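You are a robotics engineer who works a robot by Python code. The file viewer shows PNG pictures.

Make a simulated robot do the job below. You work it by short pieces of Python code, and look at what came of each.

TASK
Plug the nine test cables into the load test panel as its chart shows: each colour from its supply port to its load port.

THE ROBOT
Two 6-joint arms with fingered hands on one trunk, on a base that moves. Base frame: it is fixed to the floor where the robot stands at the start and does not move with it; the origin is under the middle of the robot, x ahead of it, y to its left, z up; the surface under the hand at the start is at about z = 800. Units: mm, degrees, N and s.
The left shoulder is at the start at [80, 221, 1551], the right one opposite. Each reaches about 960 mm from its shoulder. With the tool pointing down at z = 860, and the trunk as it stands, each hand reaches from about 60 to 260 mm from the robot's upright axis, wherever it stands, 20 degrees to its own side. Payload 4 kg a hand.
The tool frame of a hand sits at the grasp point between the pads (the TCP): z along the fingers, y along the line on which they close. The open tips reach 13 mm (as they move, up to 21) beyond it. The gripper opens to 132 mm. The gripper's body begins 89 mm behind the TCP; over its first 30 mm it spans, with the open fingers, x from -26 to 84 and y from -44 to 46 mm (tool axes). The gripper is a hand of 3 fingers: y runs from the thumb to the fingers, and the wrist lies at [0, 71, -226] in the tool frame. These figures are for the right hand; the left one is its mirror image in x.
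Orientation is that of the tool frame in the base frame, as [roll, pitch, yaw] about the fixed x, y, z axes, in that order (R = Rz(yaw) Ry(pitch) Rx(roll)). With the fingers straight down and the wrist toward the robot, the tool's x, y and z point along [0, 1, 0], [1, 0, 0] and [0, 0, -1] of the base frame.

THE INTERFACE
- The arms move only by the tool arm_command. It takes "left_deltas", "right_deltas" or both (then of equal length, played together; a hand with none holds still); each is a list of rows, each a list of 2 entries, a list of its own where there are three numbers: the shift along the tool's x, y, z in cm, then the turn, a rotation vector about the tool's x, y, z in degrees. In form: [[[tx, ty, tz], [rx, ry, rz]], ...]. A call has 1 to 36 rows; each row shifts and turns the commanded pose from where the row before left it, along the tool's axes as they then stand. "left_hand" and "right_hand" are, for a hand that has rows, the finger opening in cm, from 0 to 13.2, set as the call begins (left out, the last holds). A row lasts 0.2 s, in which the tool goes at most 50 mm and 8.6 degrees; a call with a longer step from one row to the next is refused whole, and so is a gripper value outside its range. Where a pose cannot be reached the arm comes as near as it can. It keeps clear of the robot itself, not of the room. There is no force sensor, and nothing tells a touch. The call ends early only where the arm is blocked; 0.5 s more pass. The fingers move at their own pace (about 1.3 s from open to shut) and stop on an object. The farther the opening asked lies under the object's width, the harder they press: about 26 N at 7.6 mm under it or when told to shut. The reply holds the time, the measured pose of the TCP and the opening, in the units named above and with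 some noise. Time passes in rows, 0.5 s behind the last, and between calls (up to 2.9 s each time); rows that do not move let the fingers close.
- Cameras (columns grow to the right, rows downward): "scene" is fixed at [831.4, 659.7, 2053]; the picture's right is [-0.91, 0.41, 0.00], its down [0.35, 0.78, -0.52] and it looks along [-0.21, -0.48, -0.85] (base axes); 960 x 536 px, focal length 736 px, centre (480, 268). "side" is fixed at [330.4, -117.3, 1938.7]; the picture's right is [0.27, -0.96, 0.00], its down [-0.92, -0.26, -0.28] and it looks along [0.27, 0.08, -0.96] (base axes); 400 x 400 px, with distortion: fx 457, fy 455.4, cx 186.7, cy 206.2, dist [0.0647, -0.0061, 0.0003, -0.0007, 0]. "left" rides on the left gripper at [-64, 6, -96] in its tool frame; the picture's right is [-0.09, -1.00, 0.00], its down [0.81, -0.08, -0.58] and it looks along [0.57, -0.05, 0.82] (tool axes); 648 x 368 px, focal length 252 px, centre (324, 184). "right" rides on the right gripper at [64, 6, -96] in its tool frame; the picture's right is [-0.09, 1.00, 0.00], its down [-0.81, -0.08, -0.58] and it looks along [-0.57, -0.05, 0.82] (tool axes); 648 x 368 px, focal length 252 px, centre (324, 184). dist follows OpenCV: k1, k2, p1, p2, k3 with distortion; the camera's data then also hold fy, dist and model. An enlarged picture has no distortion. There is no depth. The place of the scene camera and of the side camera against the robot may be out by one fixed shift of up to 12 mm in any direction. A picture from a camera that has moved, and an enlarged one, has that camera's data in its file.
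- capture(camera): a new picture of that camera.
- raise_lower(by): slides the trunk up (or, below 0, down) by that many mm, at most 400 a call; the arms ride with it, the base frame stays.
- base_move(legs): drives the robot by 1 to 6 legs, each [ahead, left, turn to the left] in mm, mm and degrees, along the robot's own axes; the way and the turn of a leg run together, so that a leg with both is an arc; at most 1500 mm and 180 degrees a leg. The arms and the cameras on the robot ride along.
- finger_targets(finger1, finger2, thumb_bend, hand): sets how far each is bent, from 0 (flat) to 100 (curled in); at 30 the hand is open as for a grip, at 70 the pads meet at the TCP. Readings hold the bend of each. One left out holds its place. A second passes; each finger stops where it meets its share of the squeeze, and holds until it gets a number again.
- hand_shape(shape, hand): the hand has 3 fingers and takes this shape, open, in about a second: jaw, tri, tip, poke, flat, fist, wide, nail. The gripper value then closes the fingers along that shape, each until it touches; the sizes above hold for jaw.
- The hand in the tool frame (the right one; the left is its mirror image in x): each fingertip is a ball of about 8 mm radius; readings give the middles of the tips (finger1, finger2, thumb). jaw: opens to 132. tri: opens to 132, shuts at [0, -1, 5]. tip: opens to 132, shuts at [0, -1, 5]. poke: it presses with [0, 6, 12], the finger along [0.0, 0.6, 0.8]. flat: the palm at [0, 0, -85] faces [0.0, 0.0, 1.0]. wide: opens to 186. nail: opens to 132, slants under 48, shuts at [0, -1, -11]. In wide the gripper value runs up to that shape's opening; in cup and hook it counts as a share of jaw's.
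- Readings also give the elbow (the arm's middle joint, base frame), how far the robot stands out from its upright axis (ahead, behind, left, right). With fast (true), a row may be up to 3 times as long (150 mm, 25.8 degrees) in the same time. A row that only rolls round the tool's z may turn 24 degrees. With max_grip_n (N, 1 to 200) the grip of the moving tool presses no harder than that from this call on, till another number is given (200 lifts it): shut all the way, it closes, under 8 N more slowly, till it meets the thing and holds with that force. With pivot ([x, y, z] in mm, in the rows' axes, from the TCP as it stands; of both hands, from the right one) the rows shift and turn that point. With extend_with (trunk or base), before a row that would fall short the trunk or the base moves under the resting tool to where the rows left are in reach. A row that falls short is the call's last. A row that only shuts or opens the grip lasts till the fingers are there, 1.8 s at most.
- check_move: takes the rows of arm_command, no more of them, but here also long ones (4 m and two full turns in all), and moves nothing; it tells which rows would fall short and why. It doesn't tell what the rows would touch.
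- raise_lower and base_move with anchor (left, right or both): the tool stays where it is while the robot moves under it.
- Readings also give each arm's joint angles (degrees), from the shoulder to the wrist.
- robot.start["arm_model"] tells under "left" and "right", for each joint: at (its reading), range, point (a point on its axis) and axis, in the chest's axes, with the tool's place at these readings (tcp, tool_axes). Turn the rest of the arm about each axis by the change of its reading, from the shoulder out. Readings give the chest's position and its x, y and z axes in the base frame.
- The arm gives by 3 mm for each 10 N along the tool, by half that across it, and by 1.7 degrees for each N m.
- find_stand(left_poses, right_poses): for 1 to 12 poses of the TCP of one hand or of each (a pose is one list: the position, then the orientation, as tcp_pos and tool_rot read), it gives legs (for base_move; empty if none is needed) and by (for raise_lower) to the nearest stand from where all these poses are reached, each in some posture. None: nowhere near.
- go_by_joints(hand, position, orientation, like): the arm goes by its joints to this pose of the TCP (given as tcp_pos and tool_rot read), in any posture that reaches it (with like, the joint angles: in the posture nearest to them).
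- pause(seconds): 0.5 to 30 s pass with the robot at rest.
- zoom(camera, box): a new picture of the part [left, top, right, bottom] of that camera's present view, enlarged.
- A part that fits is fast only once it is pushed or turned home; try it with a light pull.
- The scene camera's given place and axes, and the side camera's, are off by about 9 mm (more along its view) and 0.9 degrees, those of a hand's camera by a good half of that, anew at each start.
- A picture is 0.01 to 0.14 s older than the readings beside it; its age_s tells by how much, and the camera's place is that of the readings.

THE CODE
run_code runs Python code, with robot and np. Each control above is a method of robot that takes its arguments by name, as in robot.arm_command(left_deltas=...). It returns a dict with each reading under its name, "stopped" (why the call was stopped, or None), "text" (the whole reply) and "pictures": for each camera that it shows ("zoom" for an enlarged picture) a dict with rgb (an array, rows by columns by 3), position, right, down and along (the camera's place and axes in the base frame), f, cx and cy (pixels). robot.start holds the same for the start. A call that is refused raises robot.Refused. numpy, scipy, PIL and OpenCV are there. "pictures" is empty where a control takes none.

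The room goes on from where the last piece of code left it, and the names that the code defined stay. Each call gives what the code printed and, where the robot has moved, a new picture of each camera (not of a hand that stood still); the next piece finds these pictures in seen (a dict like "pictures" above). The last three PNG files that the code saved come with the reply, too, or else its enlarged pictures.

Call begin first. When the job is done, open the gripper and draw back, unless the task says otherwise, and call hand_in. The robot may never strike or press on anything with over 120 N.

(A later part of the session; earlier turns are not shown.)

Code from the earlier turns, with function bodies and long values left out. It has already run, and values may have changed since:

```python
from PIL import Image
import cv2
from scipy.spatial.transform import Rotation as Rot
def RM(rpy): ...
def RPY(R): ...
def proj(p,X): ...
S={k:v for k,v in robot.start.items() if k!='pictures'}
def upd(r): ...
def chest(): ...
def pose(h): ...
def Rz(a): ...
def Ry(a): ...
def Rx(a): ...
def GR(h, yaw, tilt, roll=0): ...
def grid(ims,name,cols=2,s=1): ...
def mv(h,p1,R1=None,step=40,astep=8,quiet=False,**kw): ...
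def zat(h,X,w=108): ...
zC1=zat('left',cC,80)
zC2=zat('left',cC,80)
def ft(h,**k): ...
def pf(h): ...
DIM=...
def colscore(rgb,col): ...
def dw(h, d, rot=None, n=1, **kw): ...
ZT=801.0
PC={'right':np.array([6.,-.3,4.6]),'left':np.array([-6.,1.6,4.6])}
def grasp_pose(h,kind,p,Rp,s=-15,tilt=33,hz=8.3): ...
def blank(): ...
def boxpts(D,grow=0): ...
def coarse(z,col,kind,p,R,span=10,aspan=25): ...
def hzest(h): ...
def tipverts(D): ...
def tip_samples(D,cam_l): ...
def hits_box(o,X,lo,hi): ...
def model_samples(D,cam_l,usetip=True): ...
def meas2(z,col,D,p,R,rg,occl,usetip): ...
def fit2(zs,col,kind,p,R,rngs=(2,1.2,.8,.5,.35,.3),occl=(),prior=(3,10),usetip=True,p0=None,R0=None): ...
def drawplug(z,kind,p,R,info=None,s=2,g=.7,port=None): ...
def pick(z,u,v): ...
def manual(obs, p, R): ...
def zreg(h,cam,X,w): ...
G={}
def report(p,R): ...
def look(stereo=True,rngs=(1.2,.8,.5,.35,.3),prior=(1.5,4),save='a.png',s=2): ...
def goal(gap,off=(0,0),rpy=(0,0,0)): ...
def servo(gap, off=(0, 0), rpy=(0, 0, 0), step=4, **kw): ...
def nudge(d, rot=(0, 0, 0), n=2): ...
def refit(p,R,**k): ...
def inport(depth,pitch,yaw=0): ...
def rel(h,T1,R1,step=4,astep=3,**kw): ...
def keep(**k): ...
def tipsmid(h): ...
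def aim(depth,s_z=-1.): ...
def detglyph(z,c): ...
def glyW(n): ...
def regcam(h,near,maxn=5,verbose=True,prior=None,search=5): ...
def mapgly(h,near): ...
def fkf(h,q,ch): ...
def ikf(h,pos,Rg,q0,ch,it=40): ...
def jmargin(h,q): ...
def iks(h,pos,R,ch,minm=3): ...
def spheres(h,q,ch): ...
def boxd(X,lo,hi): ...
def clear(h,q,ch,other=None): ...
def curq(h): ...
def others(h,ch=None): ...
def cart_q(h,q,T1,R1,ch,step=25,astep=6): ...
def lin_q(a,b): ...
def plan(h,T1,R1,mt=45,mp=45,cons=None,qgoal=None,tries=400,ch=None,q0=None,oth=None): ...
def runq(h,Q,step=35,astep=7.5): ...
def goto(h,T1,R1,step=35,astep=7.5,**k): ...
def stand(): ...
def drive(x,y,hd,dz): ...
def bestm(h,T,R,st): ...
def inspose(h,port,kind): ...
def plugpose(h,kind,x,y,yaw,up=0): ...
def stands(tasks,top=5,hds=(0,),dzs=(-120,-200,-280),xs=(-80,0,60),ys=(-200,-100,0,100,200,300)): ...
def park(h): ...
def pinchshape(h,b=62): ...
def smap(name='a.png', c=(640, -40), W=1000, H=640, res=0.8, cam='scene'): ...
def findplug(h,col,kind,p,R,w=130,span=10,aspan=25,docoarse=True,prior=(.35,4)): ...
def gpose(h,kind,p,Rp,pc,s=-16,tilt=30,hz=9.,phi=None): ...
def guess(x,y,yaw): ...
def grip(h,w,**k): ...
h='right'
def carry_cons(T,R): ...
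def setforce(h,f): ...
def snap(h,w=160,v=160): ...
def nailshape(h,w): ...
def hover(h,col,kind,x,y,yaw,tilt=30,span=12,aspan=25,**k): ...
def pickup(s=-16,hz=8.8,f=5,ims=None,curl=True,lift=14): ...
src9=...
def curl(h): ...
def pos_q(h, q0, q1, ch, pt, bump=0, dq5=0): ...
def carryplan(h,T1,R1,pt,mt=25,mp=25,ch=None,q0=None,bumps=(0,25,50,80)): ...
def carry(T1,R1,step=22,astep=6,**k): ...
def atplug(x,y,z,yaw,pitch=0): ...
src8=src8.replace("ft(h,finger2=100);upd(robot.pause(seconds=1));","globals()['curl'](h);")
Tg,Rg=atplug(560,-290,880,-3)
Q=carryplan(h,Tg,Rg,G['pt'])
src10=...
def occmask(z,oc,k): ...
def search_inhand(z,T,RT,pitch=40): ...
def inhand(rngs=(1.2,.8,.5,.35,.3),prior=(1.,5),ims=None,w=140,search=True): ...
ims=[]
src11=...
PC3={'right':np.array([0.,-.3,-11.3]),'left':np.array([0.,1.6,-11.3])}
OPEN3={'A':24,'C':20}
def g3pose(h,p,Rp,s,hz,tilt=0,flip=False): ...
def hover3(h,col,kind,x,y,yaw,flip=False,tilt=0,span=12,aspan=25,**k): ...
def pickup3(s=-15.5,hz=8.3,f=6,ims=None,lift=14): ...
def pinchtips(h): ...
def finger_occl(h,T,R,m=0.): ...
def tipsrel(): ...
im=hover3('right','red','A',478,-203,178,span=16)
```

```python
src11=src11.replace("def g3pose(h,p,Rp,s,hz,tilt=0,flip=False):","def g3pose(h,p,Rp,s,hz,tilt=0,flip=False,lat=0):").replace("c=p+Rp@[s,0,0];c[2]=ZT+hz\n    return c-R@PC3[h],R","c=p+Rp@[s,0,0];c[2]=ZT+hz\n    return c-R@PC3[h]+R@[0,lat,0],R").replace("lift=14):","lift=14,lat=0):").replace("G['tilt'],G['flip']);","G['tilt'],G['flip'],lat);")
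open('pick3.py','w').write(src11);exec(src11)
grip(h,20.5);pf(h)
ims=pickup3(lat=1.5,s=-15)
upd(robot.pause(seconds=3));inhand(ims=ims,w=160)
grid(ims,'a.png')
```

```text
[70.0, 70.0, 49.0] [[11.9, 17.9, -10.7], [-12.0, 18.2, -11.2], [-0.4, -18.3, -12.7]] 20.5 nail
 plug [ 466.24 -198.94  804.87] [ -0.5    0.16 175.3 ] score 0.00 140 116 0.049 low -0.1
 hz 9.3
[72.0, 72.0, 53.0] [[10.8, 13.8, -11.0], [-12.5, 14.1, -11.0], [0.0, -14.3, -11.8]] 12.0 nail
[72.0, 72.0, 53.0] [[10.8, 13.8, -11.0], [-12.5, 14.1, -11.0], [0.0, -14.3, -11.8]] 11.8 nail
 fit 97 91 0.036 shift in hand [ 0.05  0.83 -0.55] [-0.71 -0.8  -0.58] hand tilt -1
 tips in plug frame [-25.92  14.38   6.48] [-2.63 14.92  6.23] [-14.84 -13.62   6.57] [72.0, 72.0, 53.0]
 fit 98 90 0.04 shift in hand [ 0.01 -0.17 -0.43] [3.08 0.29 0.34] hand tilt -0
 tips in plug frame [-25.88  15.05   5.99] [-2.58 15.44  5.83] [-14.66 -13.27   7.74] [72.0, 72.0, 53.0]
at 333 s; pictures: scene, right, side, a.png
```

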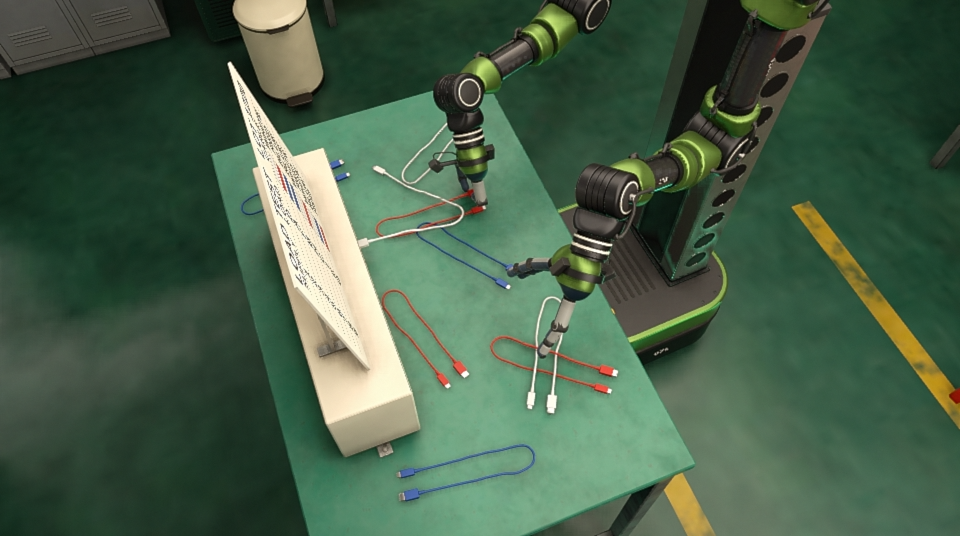

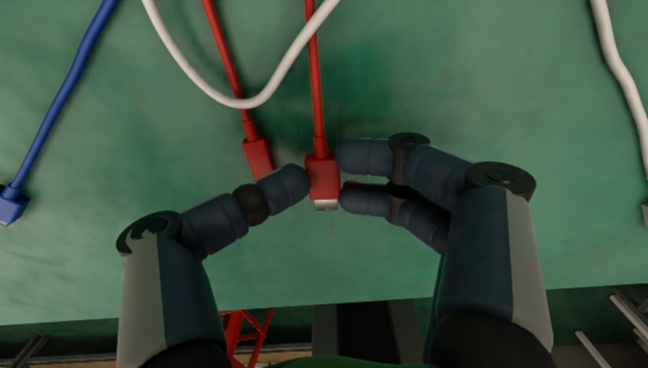

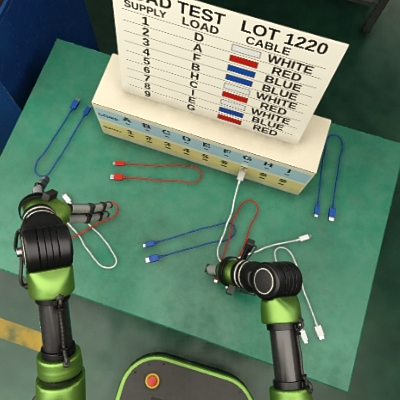

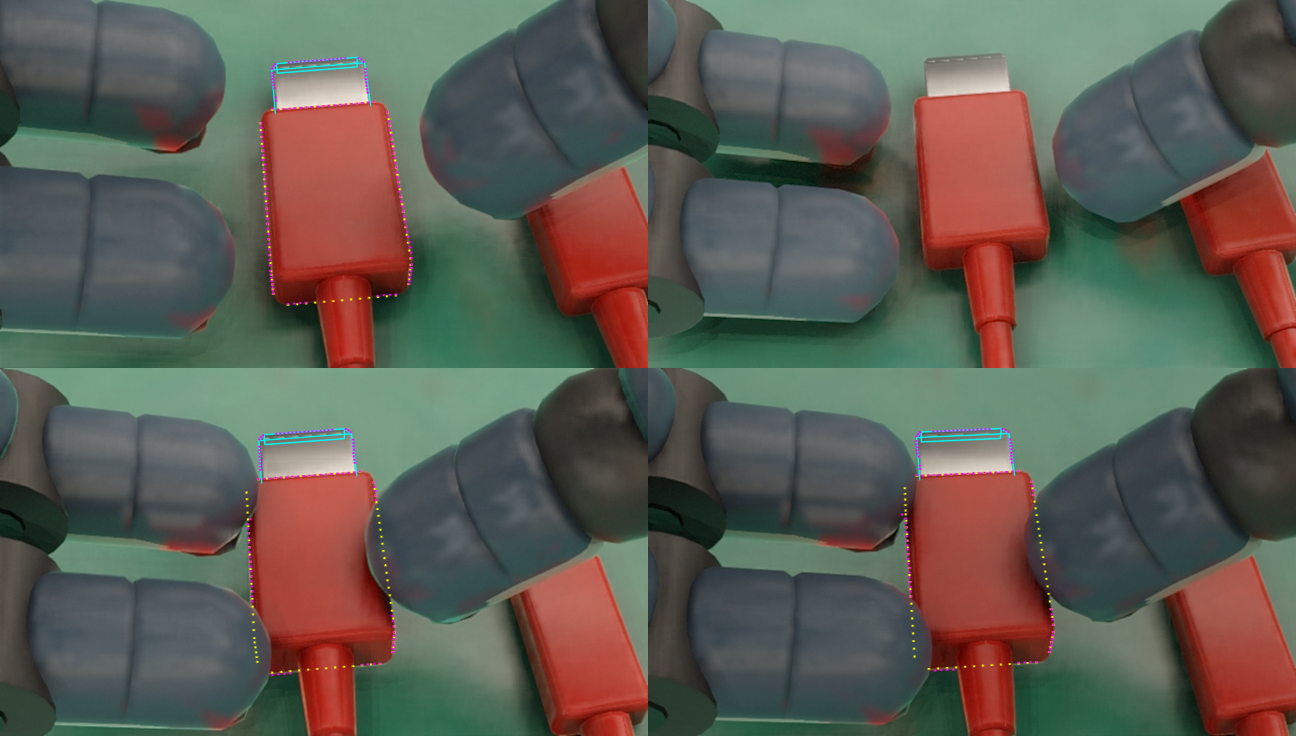

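```python
ims=[]
for f in(10,15,22):
    grip(h,0,max_grip_n=f);print(f);pf(h);inhand(w=160,search=False)
    upd(robot.pause(seconds=4));inhand(ims=ims,w=160,search=False)
    if G['inf']['inl']<40:break
grid(ims,'a.png')
```

```text
10
[75.0, 74.0, 57.0] [[11.9, 9.5, -14.6], [-11.6, 10.2, -13.1], [0.0, -9.2, -15.2]] 7.8 nail
 fit 0 0 9 shift in hand [ 0.06  0.26 -0.31] [ 7.62 -2.24 -0.56] hand tilt -3
 tips in plug frame [-26.73  11.65   9.61] [-3.33 12.33  6.92] [-14.49  -6.57  12.72] [75.0, 74.0, 57.0]
 fit 0 0 9 shift in hand [ 0.39 -0.38  0.24] [ 1.61 -1.17 -2.08] hand tilt -3
 tips in plug frame [-26.61   5.24   7.59] [-2.88  6.79  6.39] [-14.88  -0.2   11.25] [77.0, 77.0, 62.0]
at 338 s; pictures: scene, right, side, a.png
```

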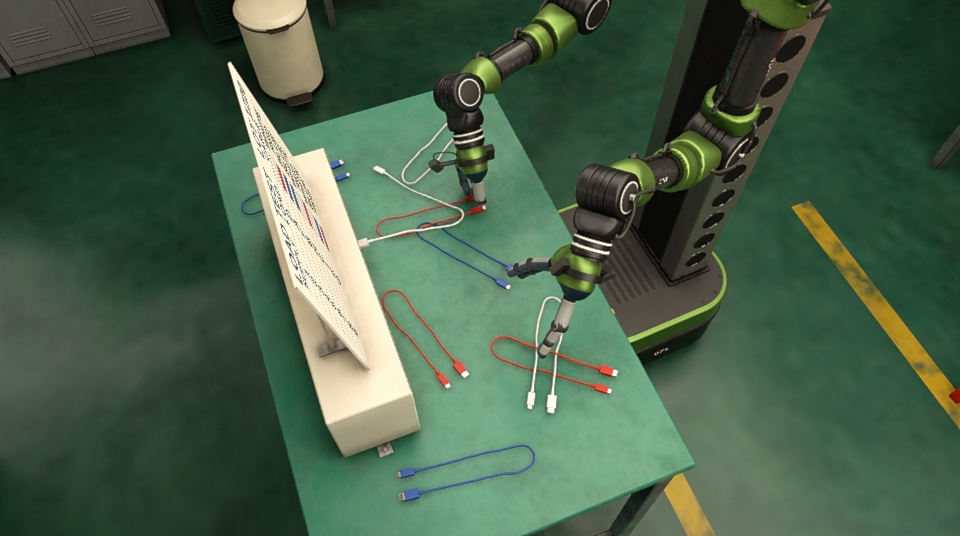

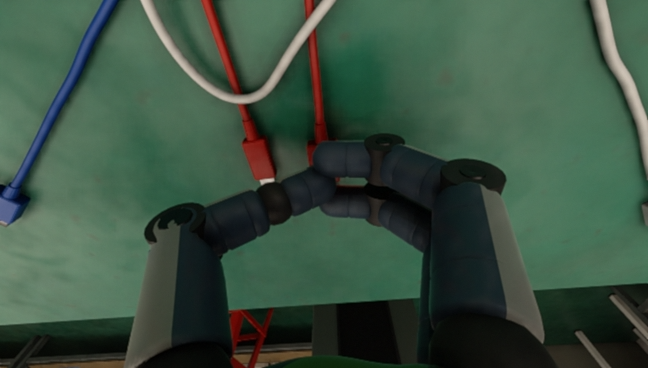

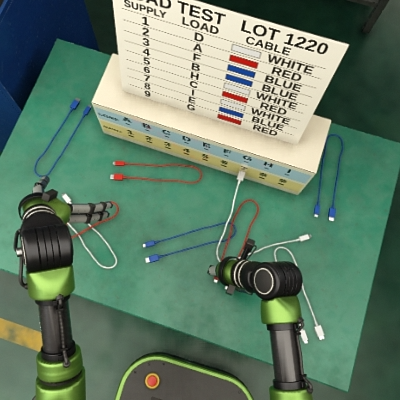

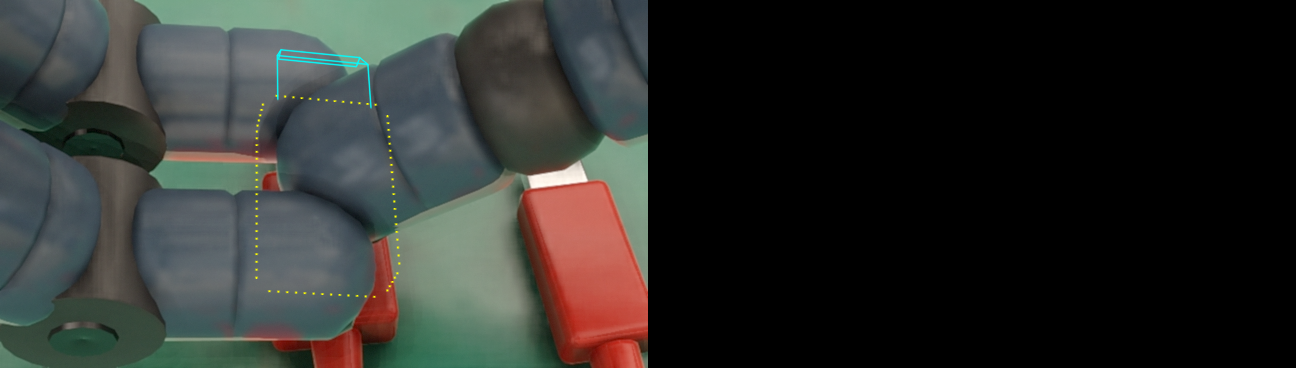

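```python
dw('right',[0,0,50],n=3);grip('right',30,max_grip_n=200);park('right')
drive(0,-200,0,-220)
h='left'
print(iks(h,*g3pose(h,*guess(642,-362,-50),-12,10),chest()))
im=hover3(h,'white','C',642,-358,-50,span=16,aspan=25)
Image.fromarray(im).save('a.png')
```

```text
stand [  -0.6 -197.8   -0.1 -216.9]
[]
 plug [ 642.67 -361.39  805.52] [-13.23   2.4  -56.31] score 0.78 107 81 0.04 low 0.1
at 362 s; pictures: scene, right, left, side, a.png
```

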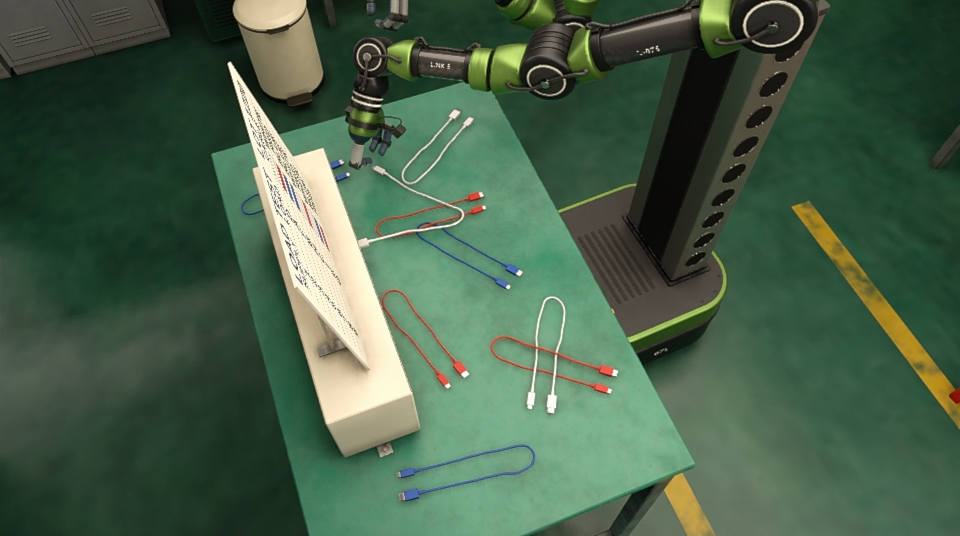

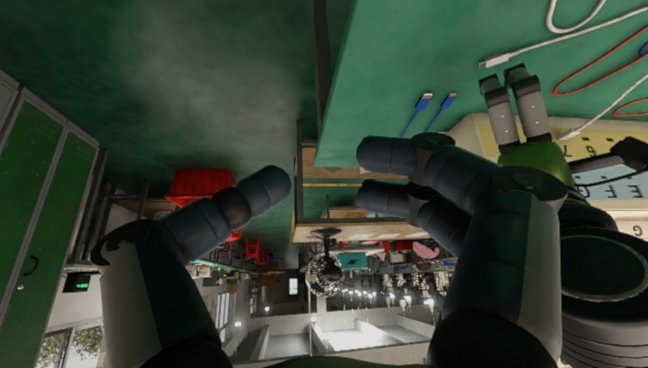

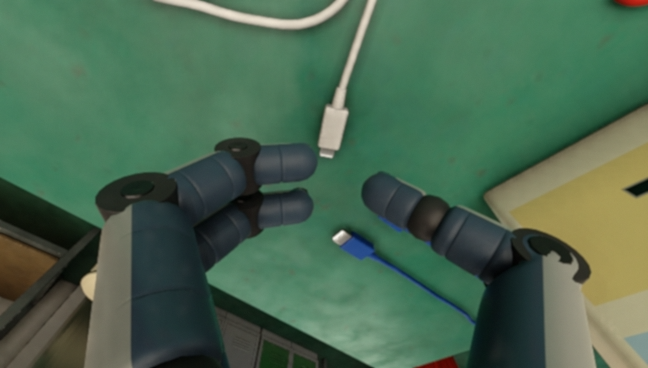

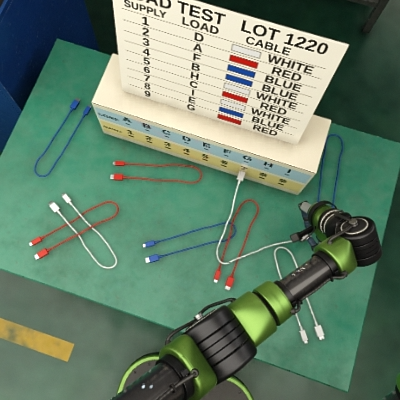

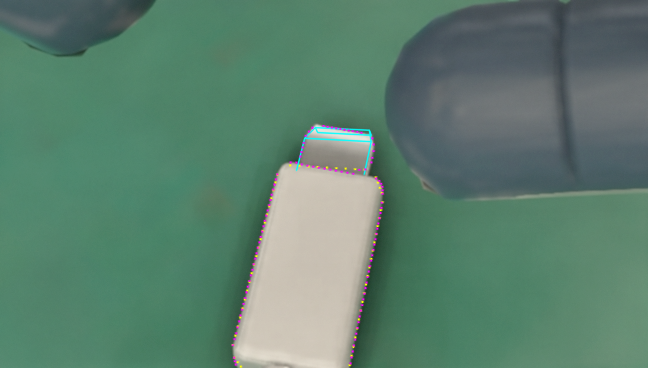

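```python
dw(h,[-30,0,30],n=2)
drive(0,-300,0,-260)
p,Rp=guess(638,-352,-56)
print(iks(h,*g3pose(h,p,Rp,-12,10),chest()))
im=hover3(h,'white','C',638,-352,-56,span=16,aspan=25)
ims=[im]
for rl in(-15,-30,-45):
    p1,R1,inf=fit2([G['z']],'white','C',G['p'],Rz(RPY(G['R'])[2])@Rx(rl),prior=(1,10));print(p1,RPY(R1),inf['n'],inf['inl'],inf['rms']);ims.append(drawplug(G['z'],'C',p1,R1,inf,s=1))
grid(ims,'a.png')
```

```text
stand [  -0.2 -299.5    0.  -257.8]
[array([ -31.58,   34.88,    0.  ,   64.27,  -36.13,  -81.93, -114.77])]
 plug [ 642.45 -361.16  805.39] [-10.25   1.52 -56.4 ] score 0.90 117 85 0.039 low 0.2
[ 642.06 -360.68  806.32] [ -8.06   1.18 -56.38] 118 94 0.042
[ 642.14 -360.78  806.1 ] [ -9.16   0.62 -56.43] 118 91 0.041
[ 642.27 -360.91  805.75] [-11.19  -0.32 -56.5 ] 118 88 0.039
at 368 s; pictures: scene, right, left, side, a.png
```

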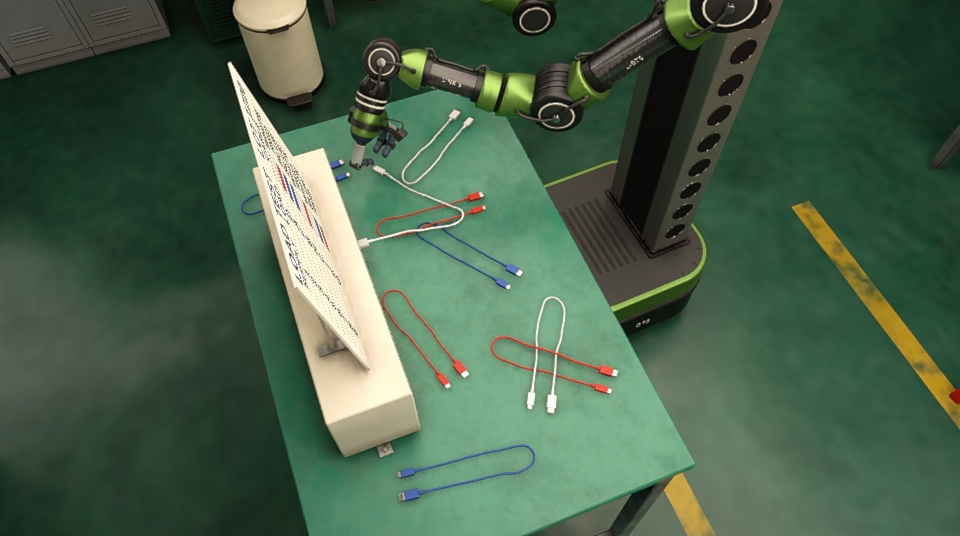

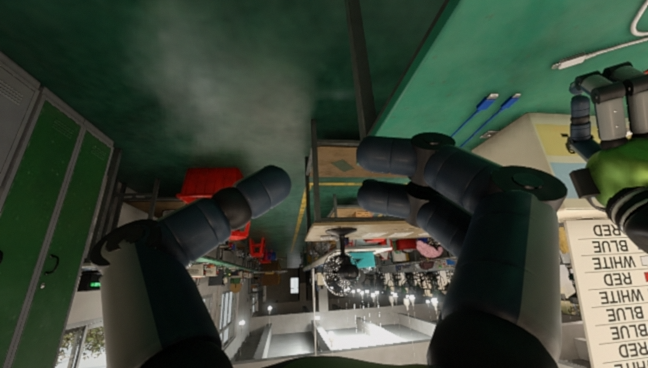

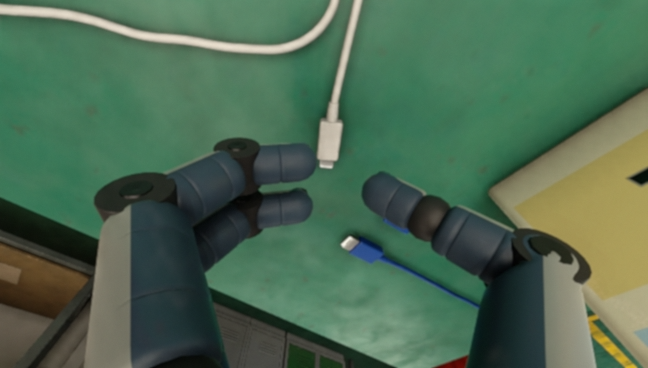

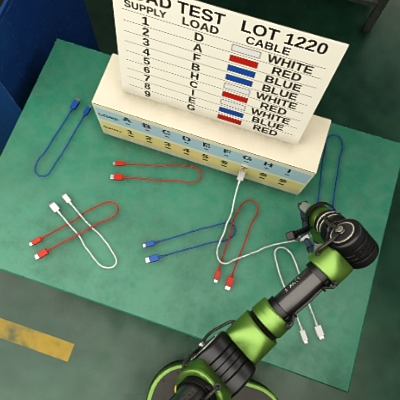

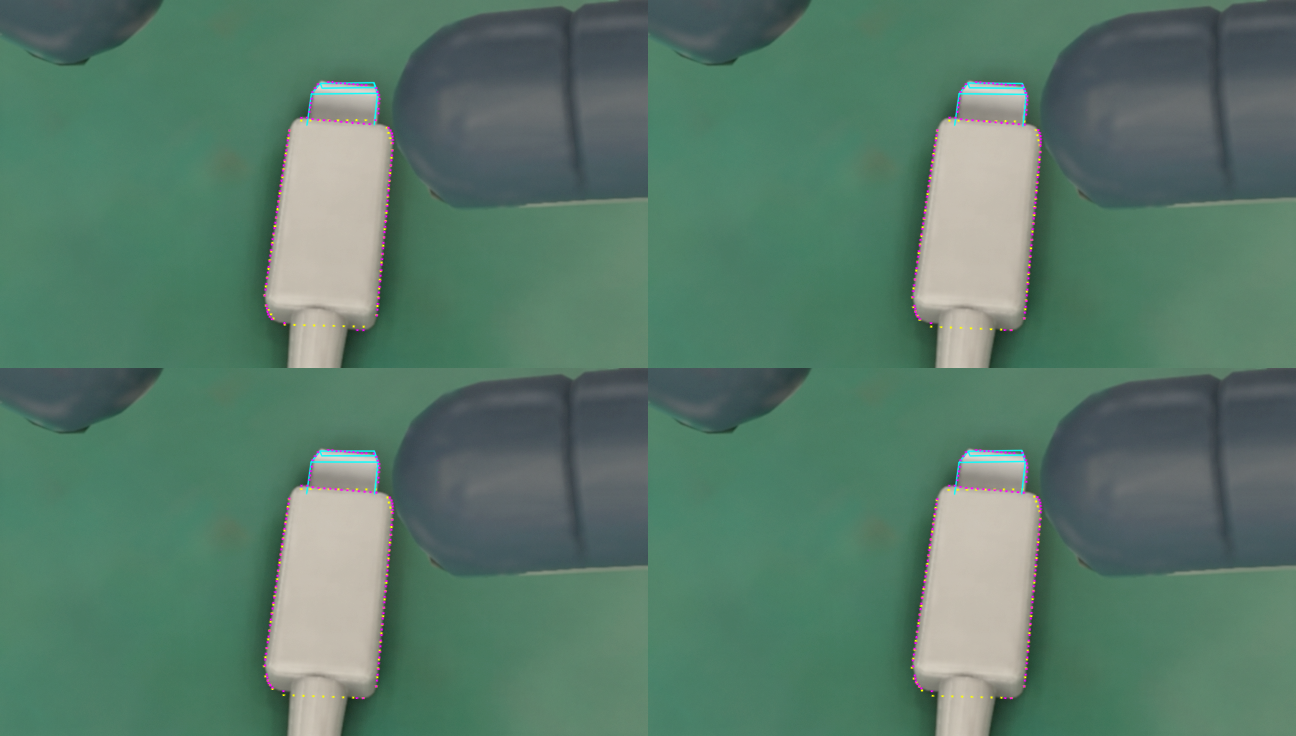

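```python
ims=[]
for W,H,L in((11.85,6.4,23.8),(12.,6.5,24.),(12.3,6.5,24.),(12.5,6.5,24)):
    DIM['C'].update(W=W,H=H,L=L)
    p1,R1,inf=fit2([G['z']],'white','C',[642.8,-361.7,804.3],Rz(-56.4),rngs=(1,.6,.4,.3),prior=(1,2));print(W,p1,RPY(R1),inf['n'],inf['inl'],inf['rms']);ims.append(drawplug(G['z'],'C',p1,R1,inf,s=1))
    p1,R1,inf=fit2([zC1,],'red','C',[693.4,166.6,804.2],Rz(103.4),rngs=(1,.6,.4,.3),prior=(1,2));print('  ',p1,RPY(R1),inf['n'],inf['inl'],inf['rms'])
    p1,R1,inf=fit2([zC2,],'red','C',[693.,166.6,804.2],Rz(103.4),rngs=(1,.6,.4,.3),prior=(1,2));print('  ',p1,RPY(R1),inf['n'],inf['inl'],inf['rms'])
grid(ims,'a.png')
```

```text
11.85 [ 641.9  -360.52  806.69] [ -5.02   2.29 -56.28] 118 99 0.053
   [693.53 166.57 804.7 ] [ -1.46   0.31 103.23] 117 116 0.04
   [692.31 167.28 805.41] [  1.78  -1.31 103.49] 89 63 0.047
12.0 [ 642.26 -360.95  805.74] [ -4.18   2.21 -56.29] 118 100 0.046
   [693.87 166.84 804.27] [  0.35  -0.39 103.82] 117 110 0.032
   [692.46 166.86 805.01] [  1.06  -1.73 103.66] 87 80 0.037
12.3 [ 642.7  -361.46  804.52] [ -1.74   1.09 -56.34] 120 115 0.045
   [694.29 167.18 803.73] [  2.75  -0.92 104.25] 118 105 0.037
   [693.15 165.36 803.68] [ -1.23  -1.61 103.61] 89 80 0.035
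12.5 [ 642.97 -361.75  803.79] [ -0.19   0.31 -56.34] 120 120 0.038
   [694.56 167.41 803.37] [  4.24  -1.06 104.43] 119 102 0.04
   [693.03 165.39 803.72] [ -1.1   -1.58 103.55] 89 55 0.033
at 368 s; pictures: a.png
```

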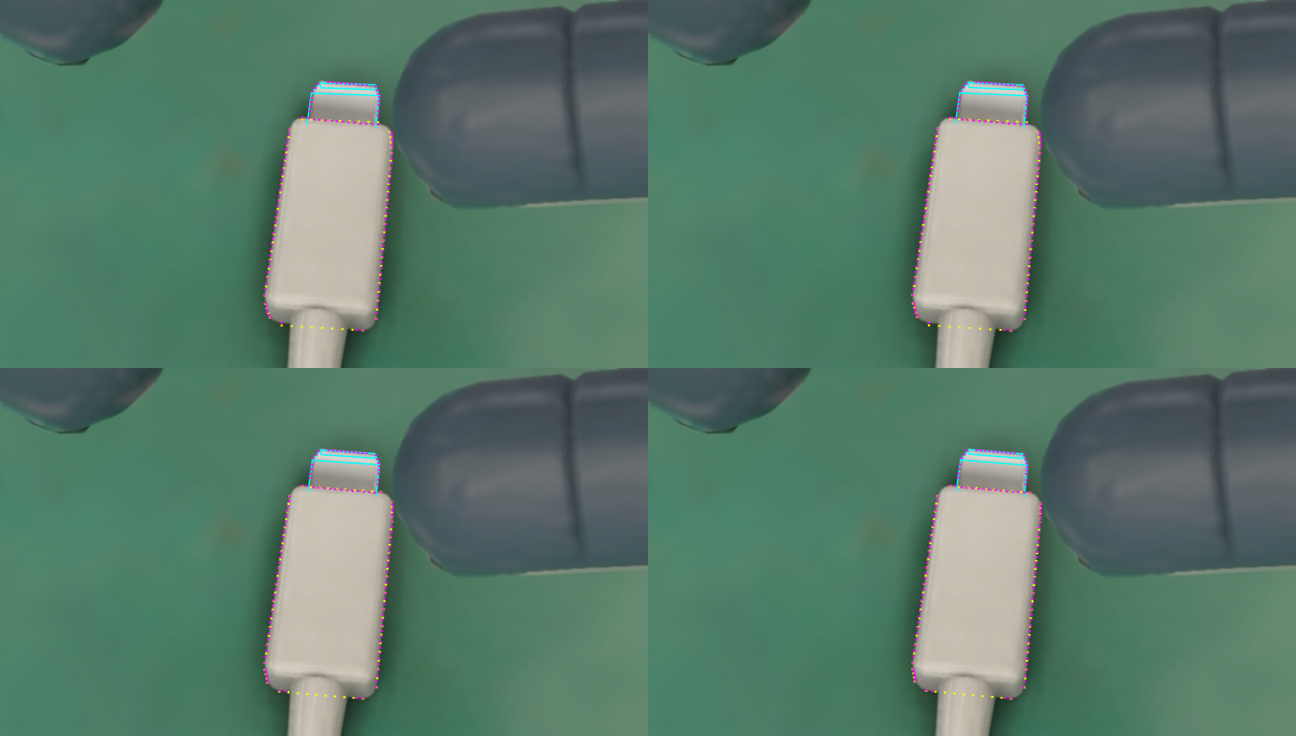

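```python
DIM['C'].update(W=12.38,H=6.38,L=23.92)
G['p'],G['R']=np.array([642.9,-361.7,804.2]),Rz(-56.3)
ims=pickup3(s=-12,f=5,lift=12)
upd(robot.pause(seconds=3));inhand(ims=ims,w=160)
grid(ims,'a.png')
```

```text
plug [ 643.05 -361.39  804.22] [ -0.77   0.97 -56.2 ] score 0.00 115 107 0.043 low -0.0
 hz 8.4
[73.0, 73.0, 55.0] [[-11.8, 11.0, -10.6], [12.3, 11.6, -11.2], [0.3, -12.1, -12.6]] 7.9 nail
[74.0, 74.0, 56.0] [[-11.2, 10.4, -11.4], [11.7, 10.4, -12.3], [0.5, -9.3, -12.6]] 5.3 nail
 fit 17 15 0.037 shift in hand [-0.66  0.88 -0.34] [-1.47  4.65  1.16] hand tilt 6
 tips in plug frame [-23.29 -11.32   4.02] [ -0.6  -11.86   7.15] [-11.41   8.06   7.14] [74.0, 74.0, 56.0]
 fit 11 5 0.076 shift in hand [-1.42 -1.25 -2.16] [ 2.42  9.29 -7.26] hand tilt 15
 tips in plug frame [-22.51  -7.31   3.85] [ 0.25 -4.51  9.48] [-11.99   4.77   7.68] [76.0, 76.0, 60.0]
at 377 s; pictures: scene, left, side, a.png
```

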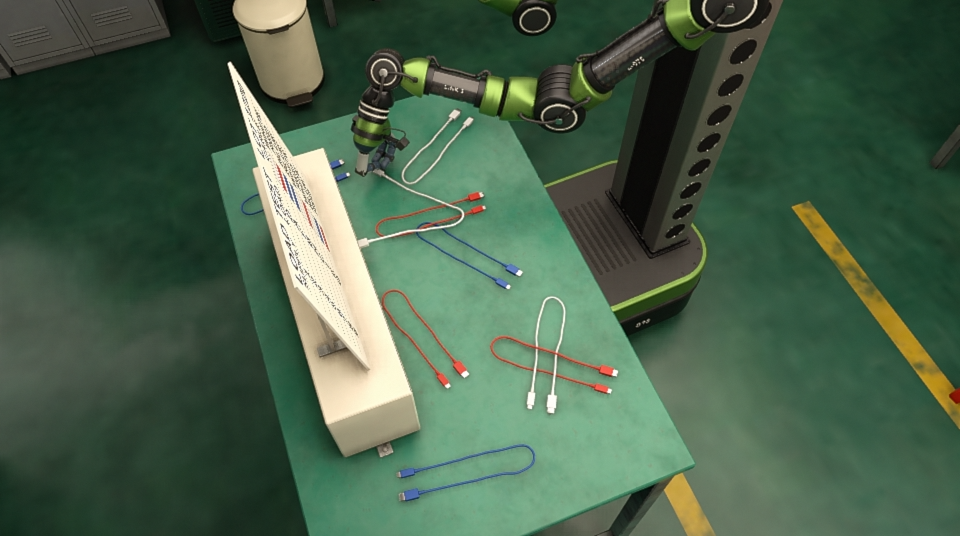

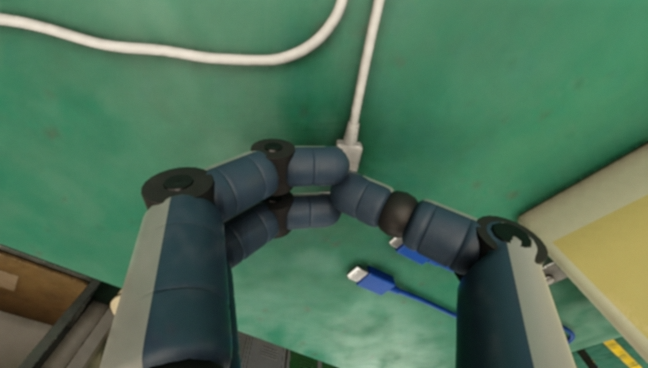

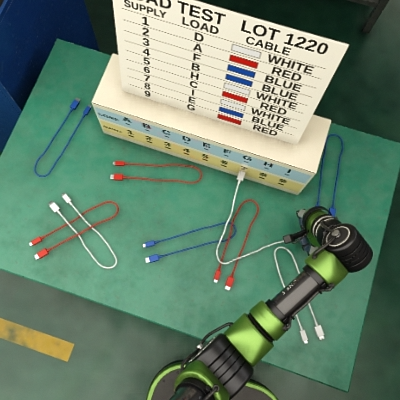

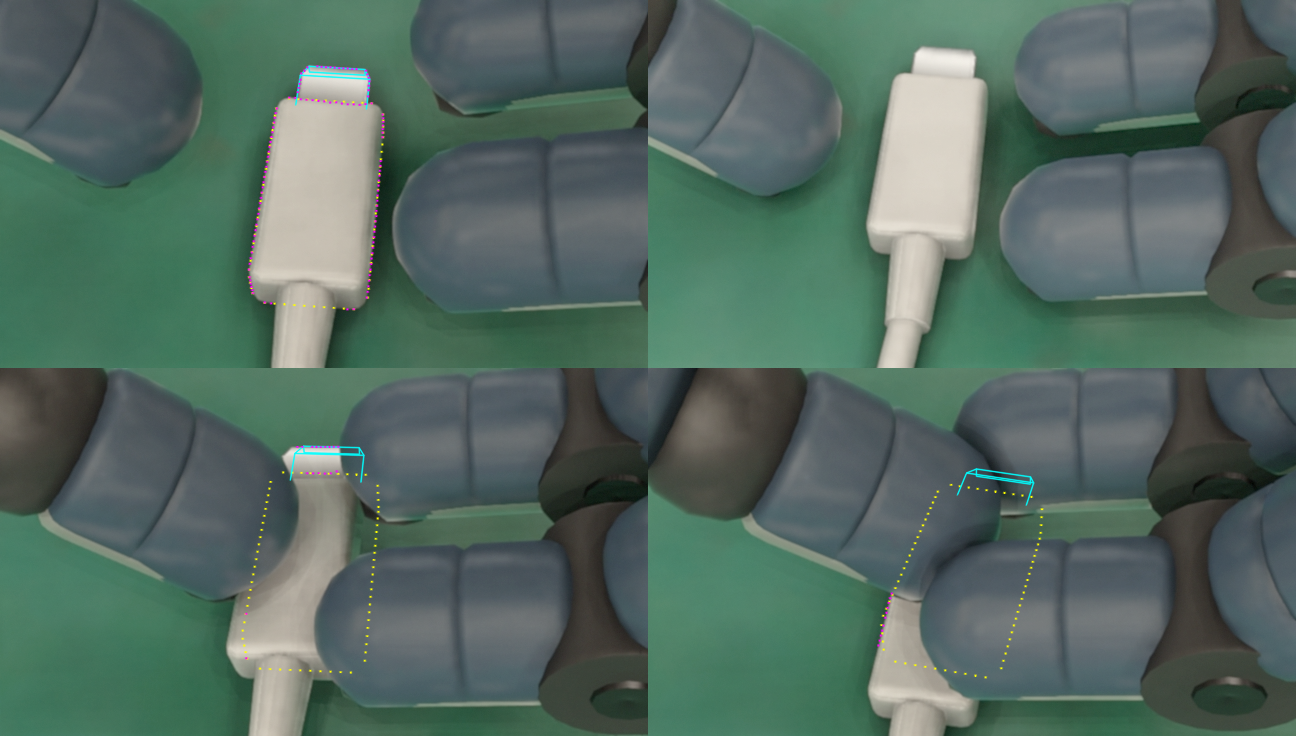

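```python
dw(h,[0,0,15],n=2)
for w in(20,14,10,7,4,1):
    grip(h,w,max_grip_n=200);print(w,end=' ');pf(h)
def trial(hz,f,kind='C',col='white',s=-12,w=None,hold=4):
    grip(h,OPEN3[kind],max_grip_n=200)
    T,R=g3pose(h,G['p'],G['R'],s,30);mv(h,T,R,quiet=True)
    findplug(h,col,kind,G['p'],G['R'],w=170,span=15);ims=[]
    pw,Rw=G['p'],G['R']
    T,R=g3pose(h,G['p'],G['R'],s,hz);rel(h,T,R,step=6)
    print(' hz %.1f'%((hzest(h)+pose(h)[1]@(PC3[h]-PC[h]))[2]-ZT))
    grip(h,0 if w is None else w,max_grip_n=f);pf(h);ims.append(snap(h,150,185))
    dw(h,[0,0,10],n=2);pf(h);ims.append(snap(h,150,185))
    upd(robot.pause(seconds=hold));pf(h);ims.append(snap(h,150,185))
    G['p'],G['R']=pw,Rw
    return ims
G['p'],G['R']=np.array([646,-358,804.2]),Rz(-56.3)
ims=trial(12,5);grid(ims,'a.png')
```

```text
20 [70.0, 70.0, 48.0] [[-12.4, 18.2, -11.0], [11.7, 18.6, -9.9], [0.3, -18.9, -12.1]] 20.3 nail
14 [72.0, 72.0, 52.0] [[-11.4, 14.2, -11.6], [12.5, 13.7, -10.9], [-0.5, -14.6, -13.5]] 13.9 nail
10 [72.0, 72.0, 54.0] [[-12.7, 12.8, -10.9], [12.7, 13.0, -11.8], [-0.2, -14.2, -12.6]] 9.9 nail
7 [73.0, 73.0, 56.0] [[-12.1, 11.3, -11.0], [11.7, 10.5, -11.4], [0.1, -12.6, -12.8]] 7.1 nail
4 [75.0, 75.0, 57.0] [[-12.1, 7.8, -11.4], [11.8, 7.7, -12.3], [0.4, -7.7, -14.2]] 3.9 nail
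1 [78.0, 78.0, 63.0] [[-11.6, 1.3, -12.9], [11.6, 2.3, -12.9], [-0.1, -1.2, -16.0]] 0.0 nail
 plug [ 645.31 -358.32  804.43] [ -1.68   0.61 -58.96] score 0.93 118 112 0.039 low 0.1
 hz 11.1
[73.0, 73.0, 57.0] [[-11.9, 9.5, -11.0], [12.9, 9.8, -11.7], [-0.2, -10.2, -12.6]] 3.9 nail
[74.0, 74.0, 57.0] [[-11.9, 9.5, -11.0], [12.9, 9.8, -11.7], [-0.2, -10.2, -12.6]] 4.0 nail
[74.0, 74.0, 57.0] [[-11.9, 9.5, -11.0], [12.9, 9.8, -11.7], [-0.2, -10.2, -12.6]] 4.0 nail
at 393 s; pictures: scene, left, side, a.png
```

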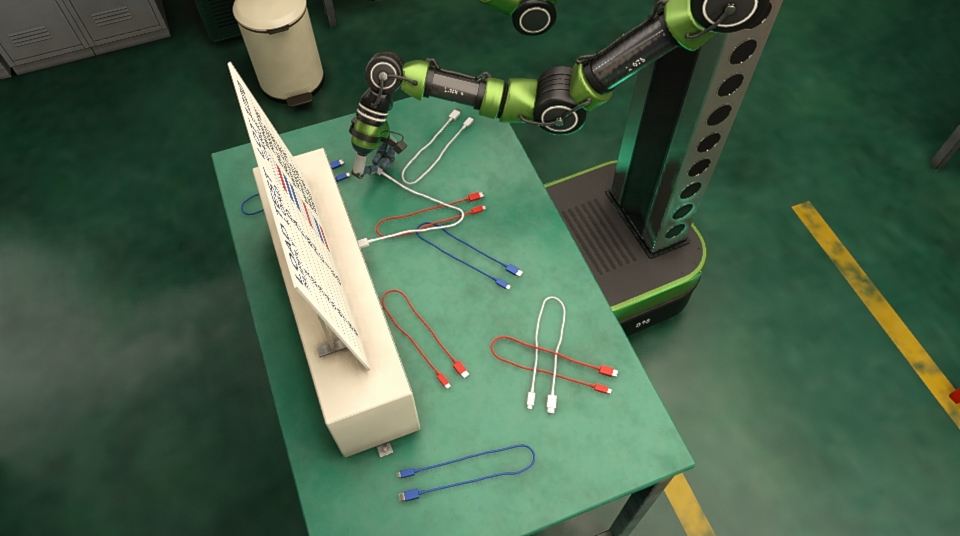

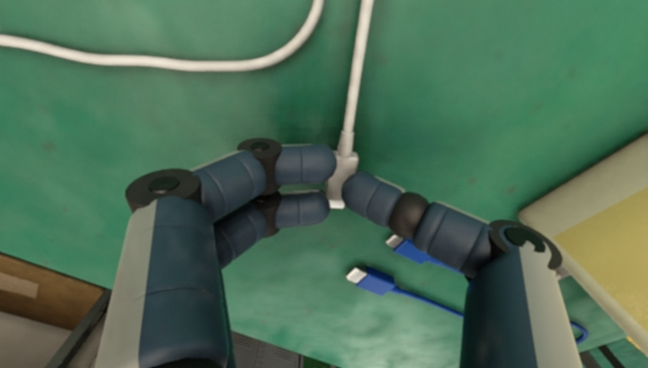

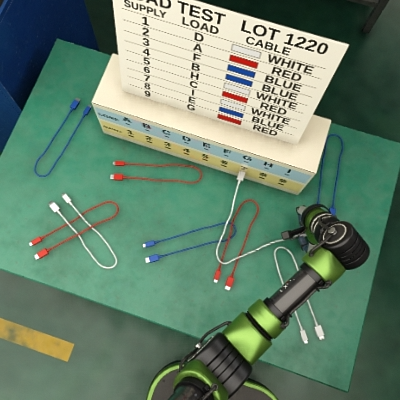

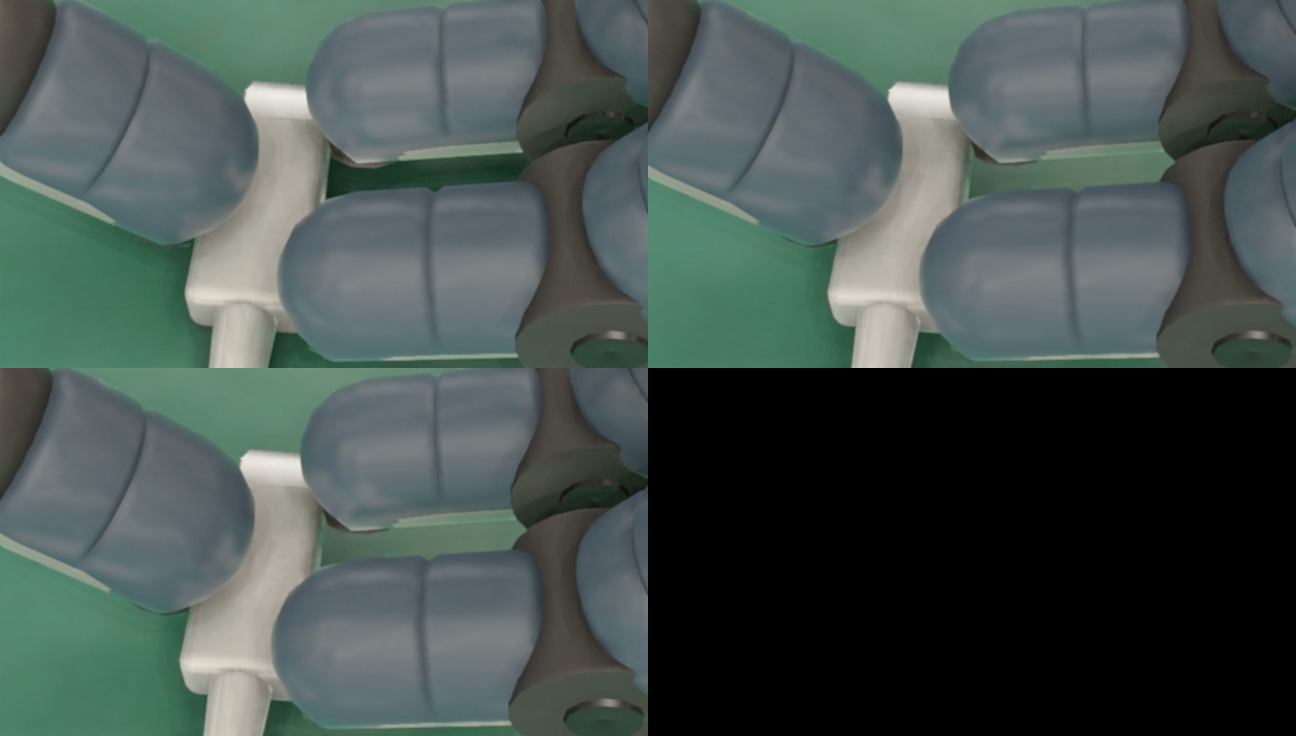

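```python
ims=[]
for f in(8,12,18,26):
    grip(h,0,max_grip_n=f);upd(robot.pause(seconds=3));print(f,end=' ');pf(h);ims.append(snap(h,150,185))
    if S[h+'_grip_width']<1.5:break
grid(ims,'a.png')
```

```text
8 [74.0, 74.0, 57.0] [[-11.9, 9.5, -11.0], [12.9, 9.8, -11.7], [0.0, -10.3, -12.1]] 3.4 nail
12 [74.0, 73.0, 57.0] [[-11.9, 9.7, -10.6], [11.9, 9.8, -10.6], [-0.1, -10.1, -13.2]] 3.6 nail
18 [74.0, 74.0, 57.0] [[-11.9, 9.7, -10.6], [11.9, 9.8, -10.6], [-0.1, -10.1, -13.2]] 3.1 nail
26 [74.0, 74.0, 57.0] [[-11.9, 9.3, -11.8], [11.9, 9.8, -10.6], [0.6, -10.3, -12.3]] 3.0 nail
at 407 s; pictures: scene, side, a.png
```

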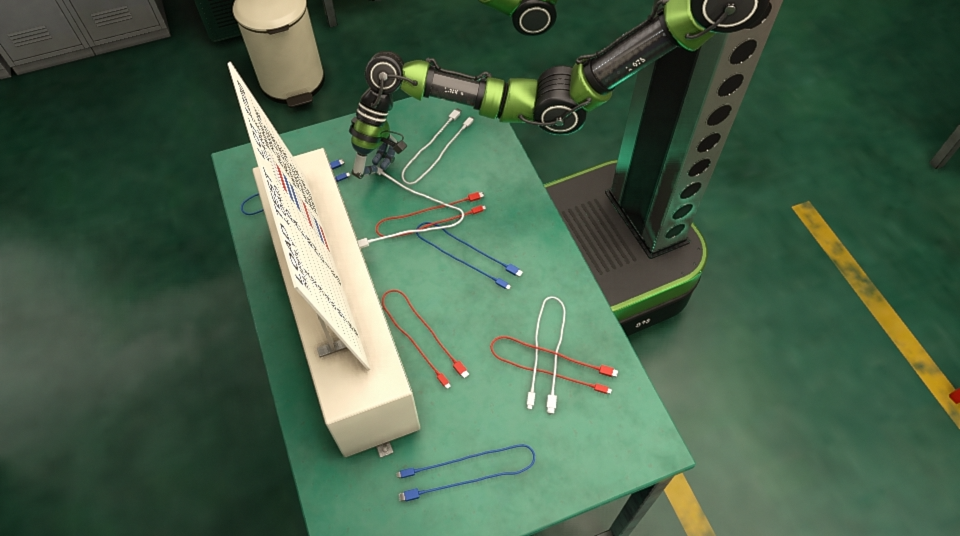

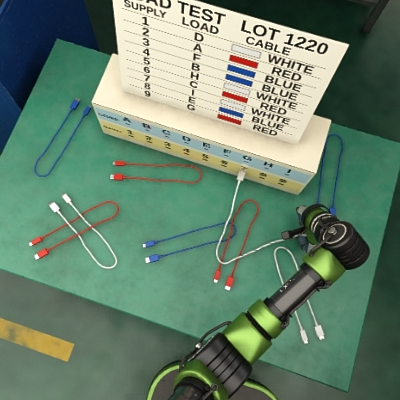

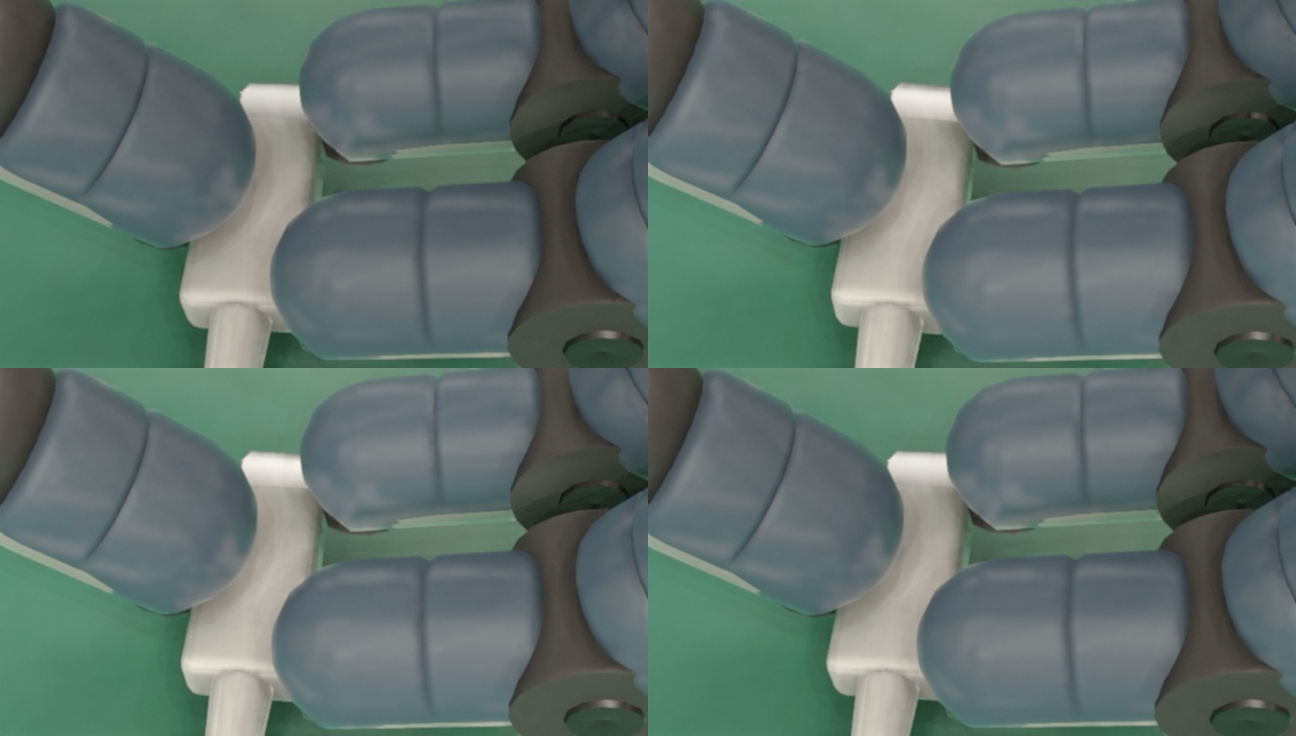

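```python
dw(h,[0,0,-9.5],n=3);grip(h,20,max_grip_n=200);dw(h,[0,0,15],n=2)
def trial(hz,f,kind='C',col='white',s=-12,w=None,hold=4,tilt=0,roll=0):
    grip(h,OPEN3[kind],max_grip_n=200)
    T,R=g3pose(h,G['p'],G['R'],s,30,tilt);mv(h,T,R,quiet=True)
    findplug(h,col,kind,G['p'],G['R'],w=170,span=15);ims=[]
    pw,Rw=G['p'],G['R']
    T,R=g3pose(h,G['p'],G['R'],s,hz,tilt);rel(h,T,R,step=6)
    print(' hz %.1f'%((hzest(h)+pose(h)[1]@(PC3[h]-PC[h]))[2]-ZT))
    G['pt'],G['Rt']=G['RT'].T@(G['p']-G['T']),G['RT'].T@G['R']
    grip(h,0 if w is None else w,max_grip_n=f);pf(h);ims.append(snap(h,170,190))
    dw(h,[0,0,10],n=2);pf(h);inhand(ims=ims,w=170)
    grip(h,0,max_grip_n=26)
    upd(robot.pause(seconds=hold));pf(h);inhand(ims=ims,w=170)
    return ims
ims=trial(12,6,s=-19,tilt=8);grid(ims,'a.png')
```

```text
plug [ 647.63 -357.18  804.26] [ -0.12   1.14 -59.44] score 0.93 118 109 0.031 low 0.1
 hz 11.9
[75.0, 76.0, 58.0] [[-12.6, 8.1, -11.4], [11.9, 5.9, -11.8], [-0.2, -9.7, -13.5]] 1.0 nail
[76.0, 76.0, 60.0] [[-12.0, 4.9, -12.2], [11.8, 4.7, -11.7], [-0.1, -6.2, -13.5]] 0.0 nail
 fit 0 0 9 shift in hand [-0.  0.  0.] [-0. -0.  0.] hand tilt 9
 tips in plug frame [-31.16  -5.21   7.33] [-7.58 -5.02 10.62] [-19.61   5.88  10.53] [76.0, 76.0, 60.0]
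[77.0, 77.0, 62.0] [[-12.4, 2.3, -11.3], [12.6, 3.4, -11.0], [-0.5, -3.7, -12.7]] 0.0 nail
 fit 0 0 9 shift in hand [0. 0. 0.] [-0.  0.  0.] hand tilt 9
 tips in plug frame [-31.41  -2.61   6.39] [-6.68 -3.72 10.06] [-19.88   3.38   9.67] [77.0, 77.0, 62.0]
at 420 s; pictures: scene, left, side, a.png
```

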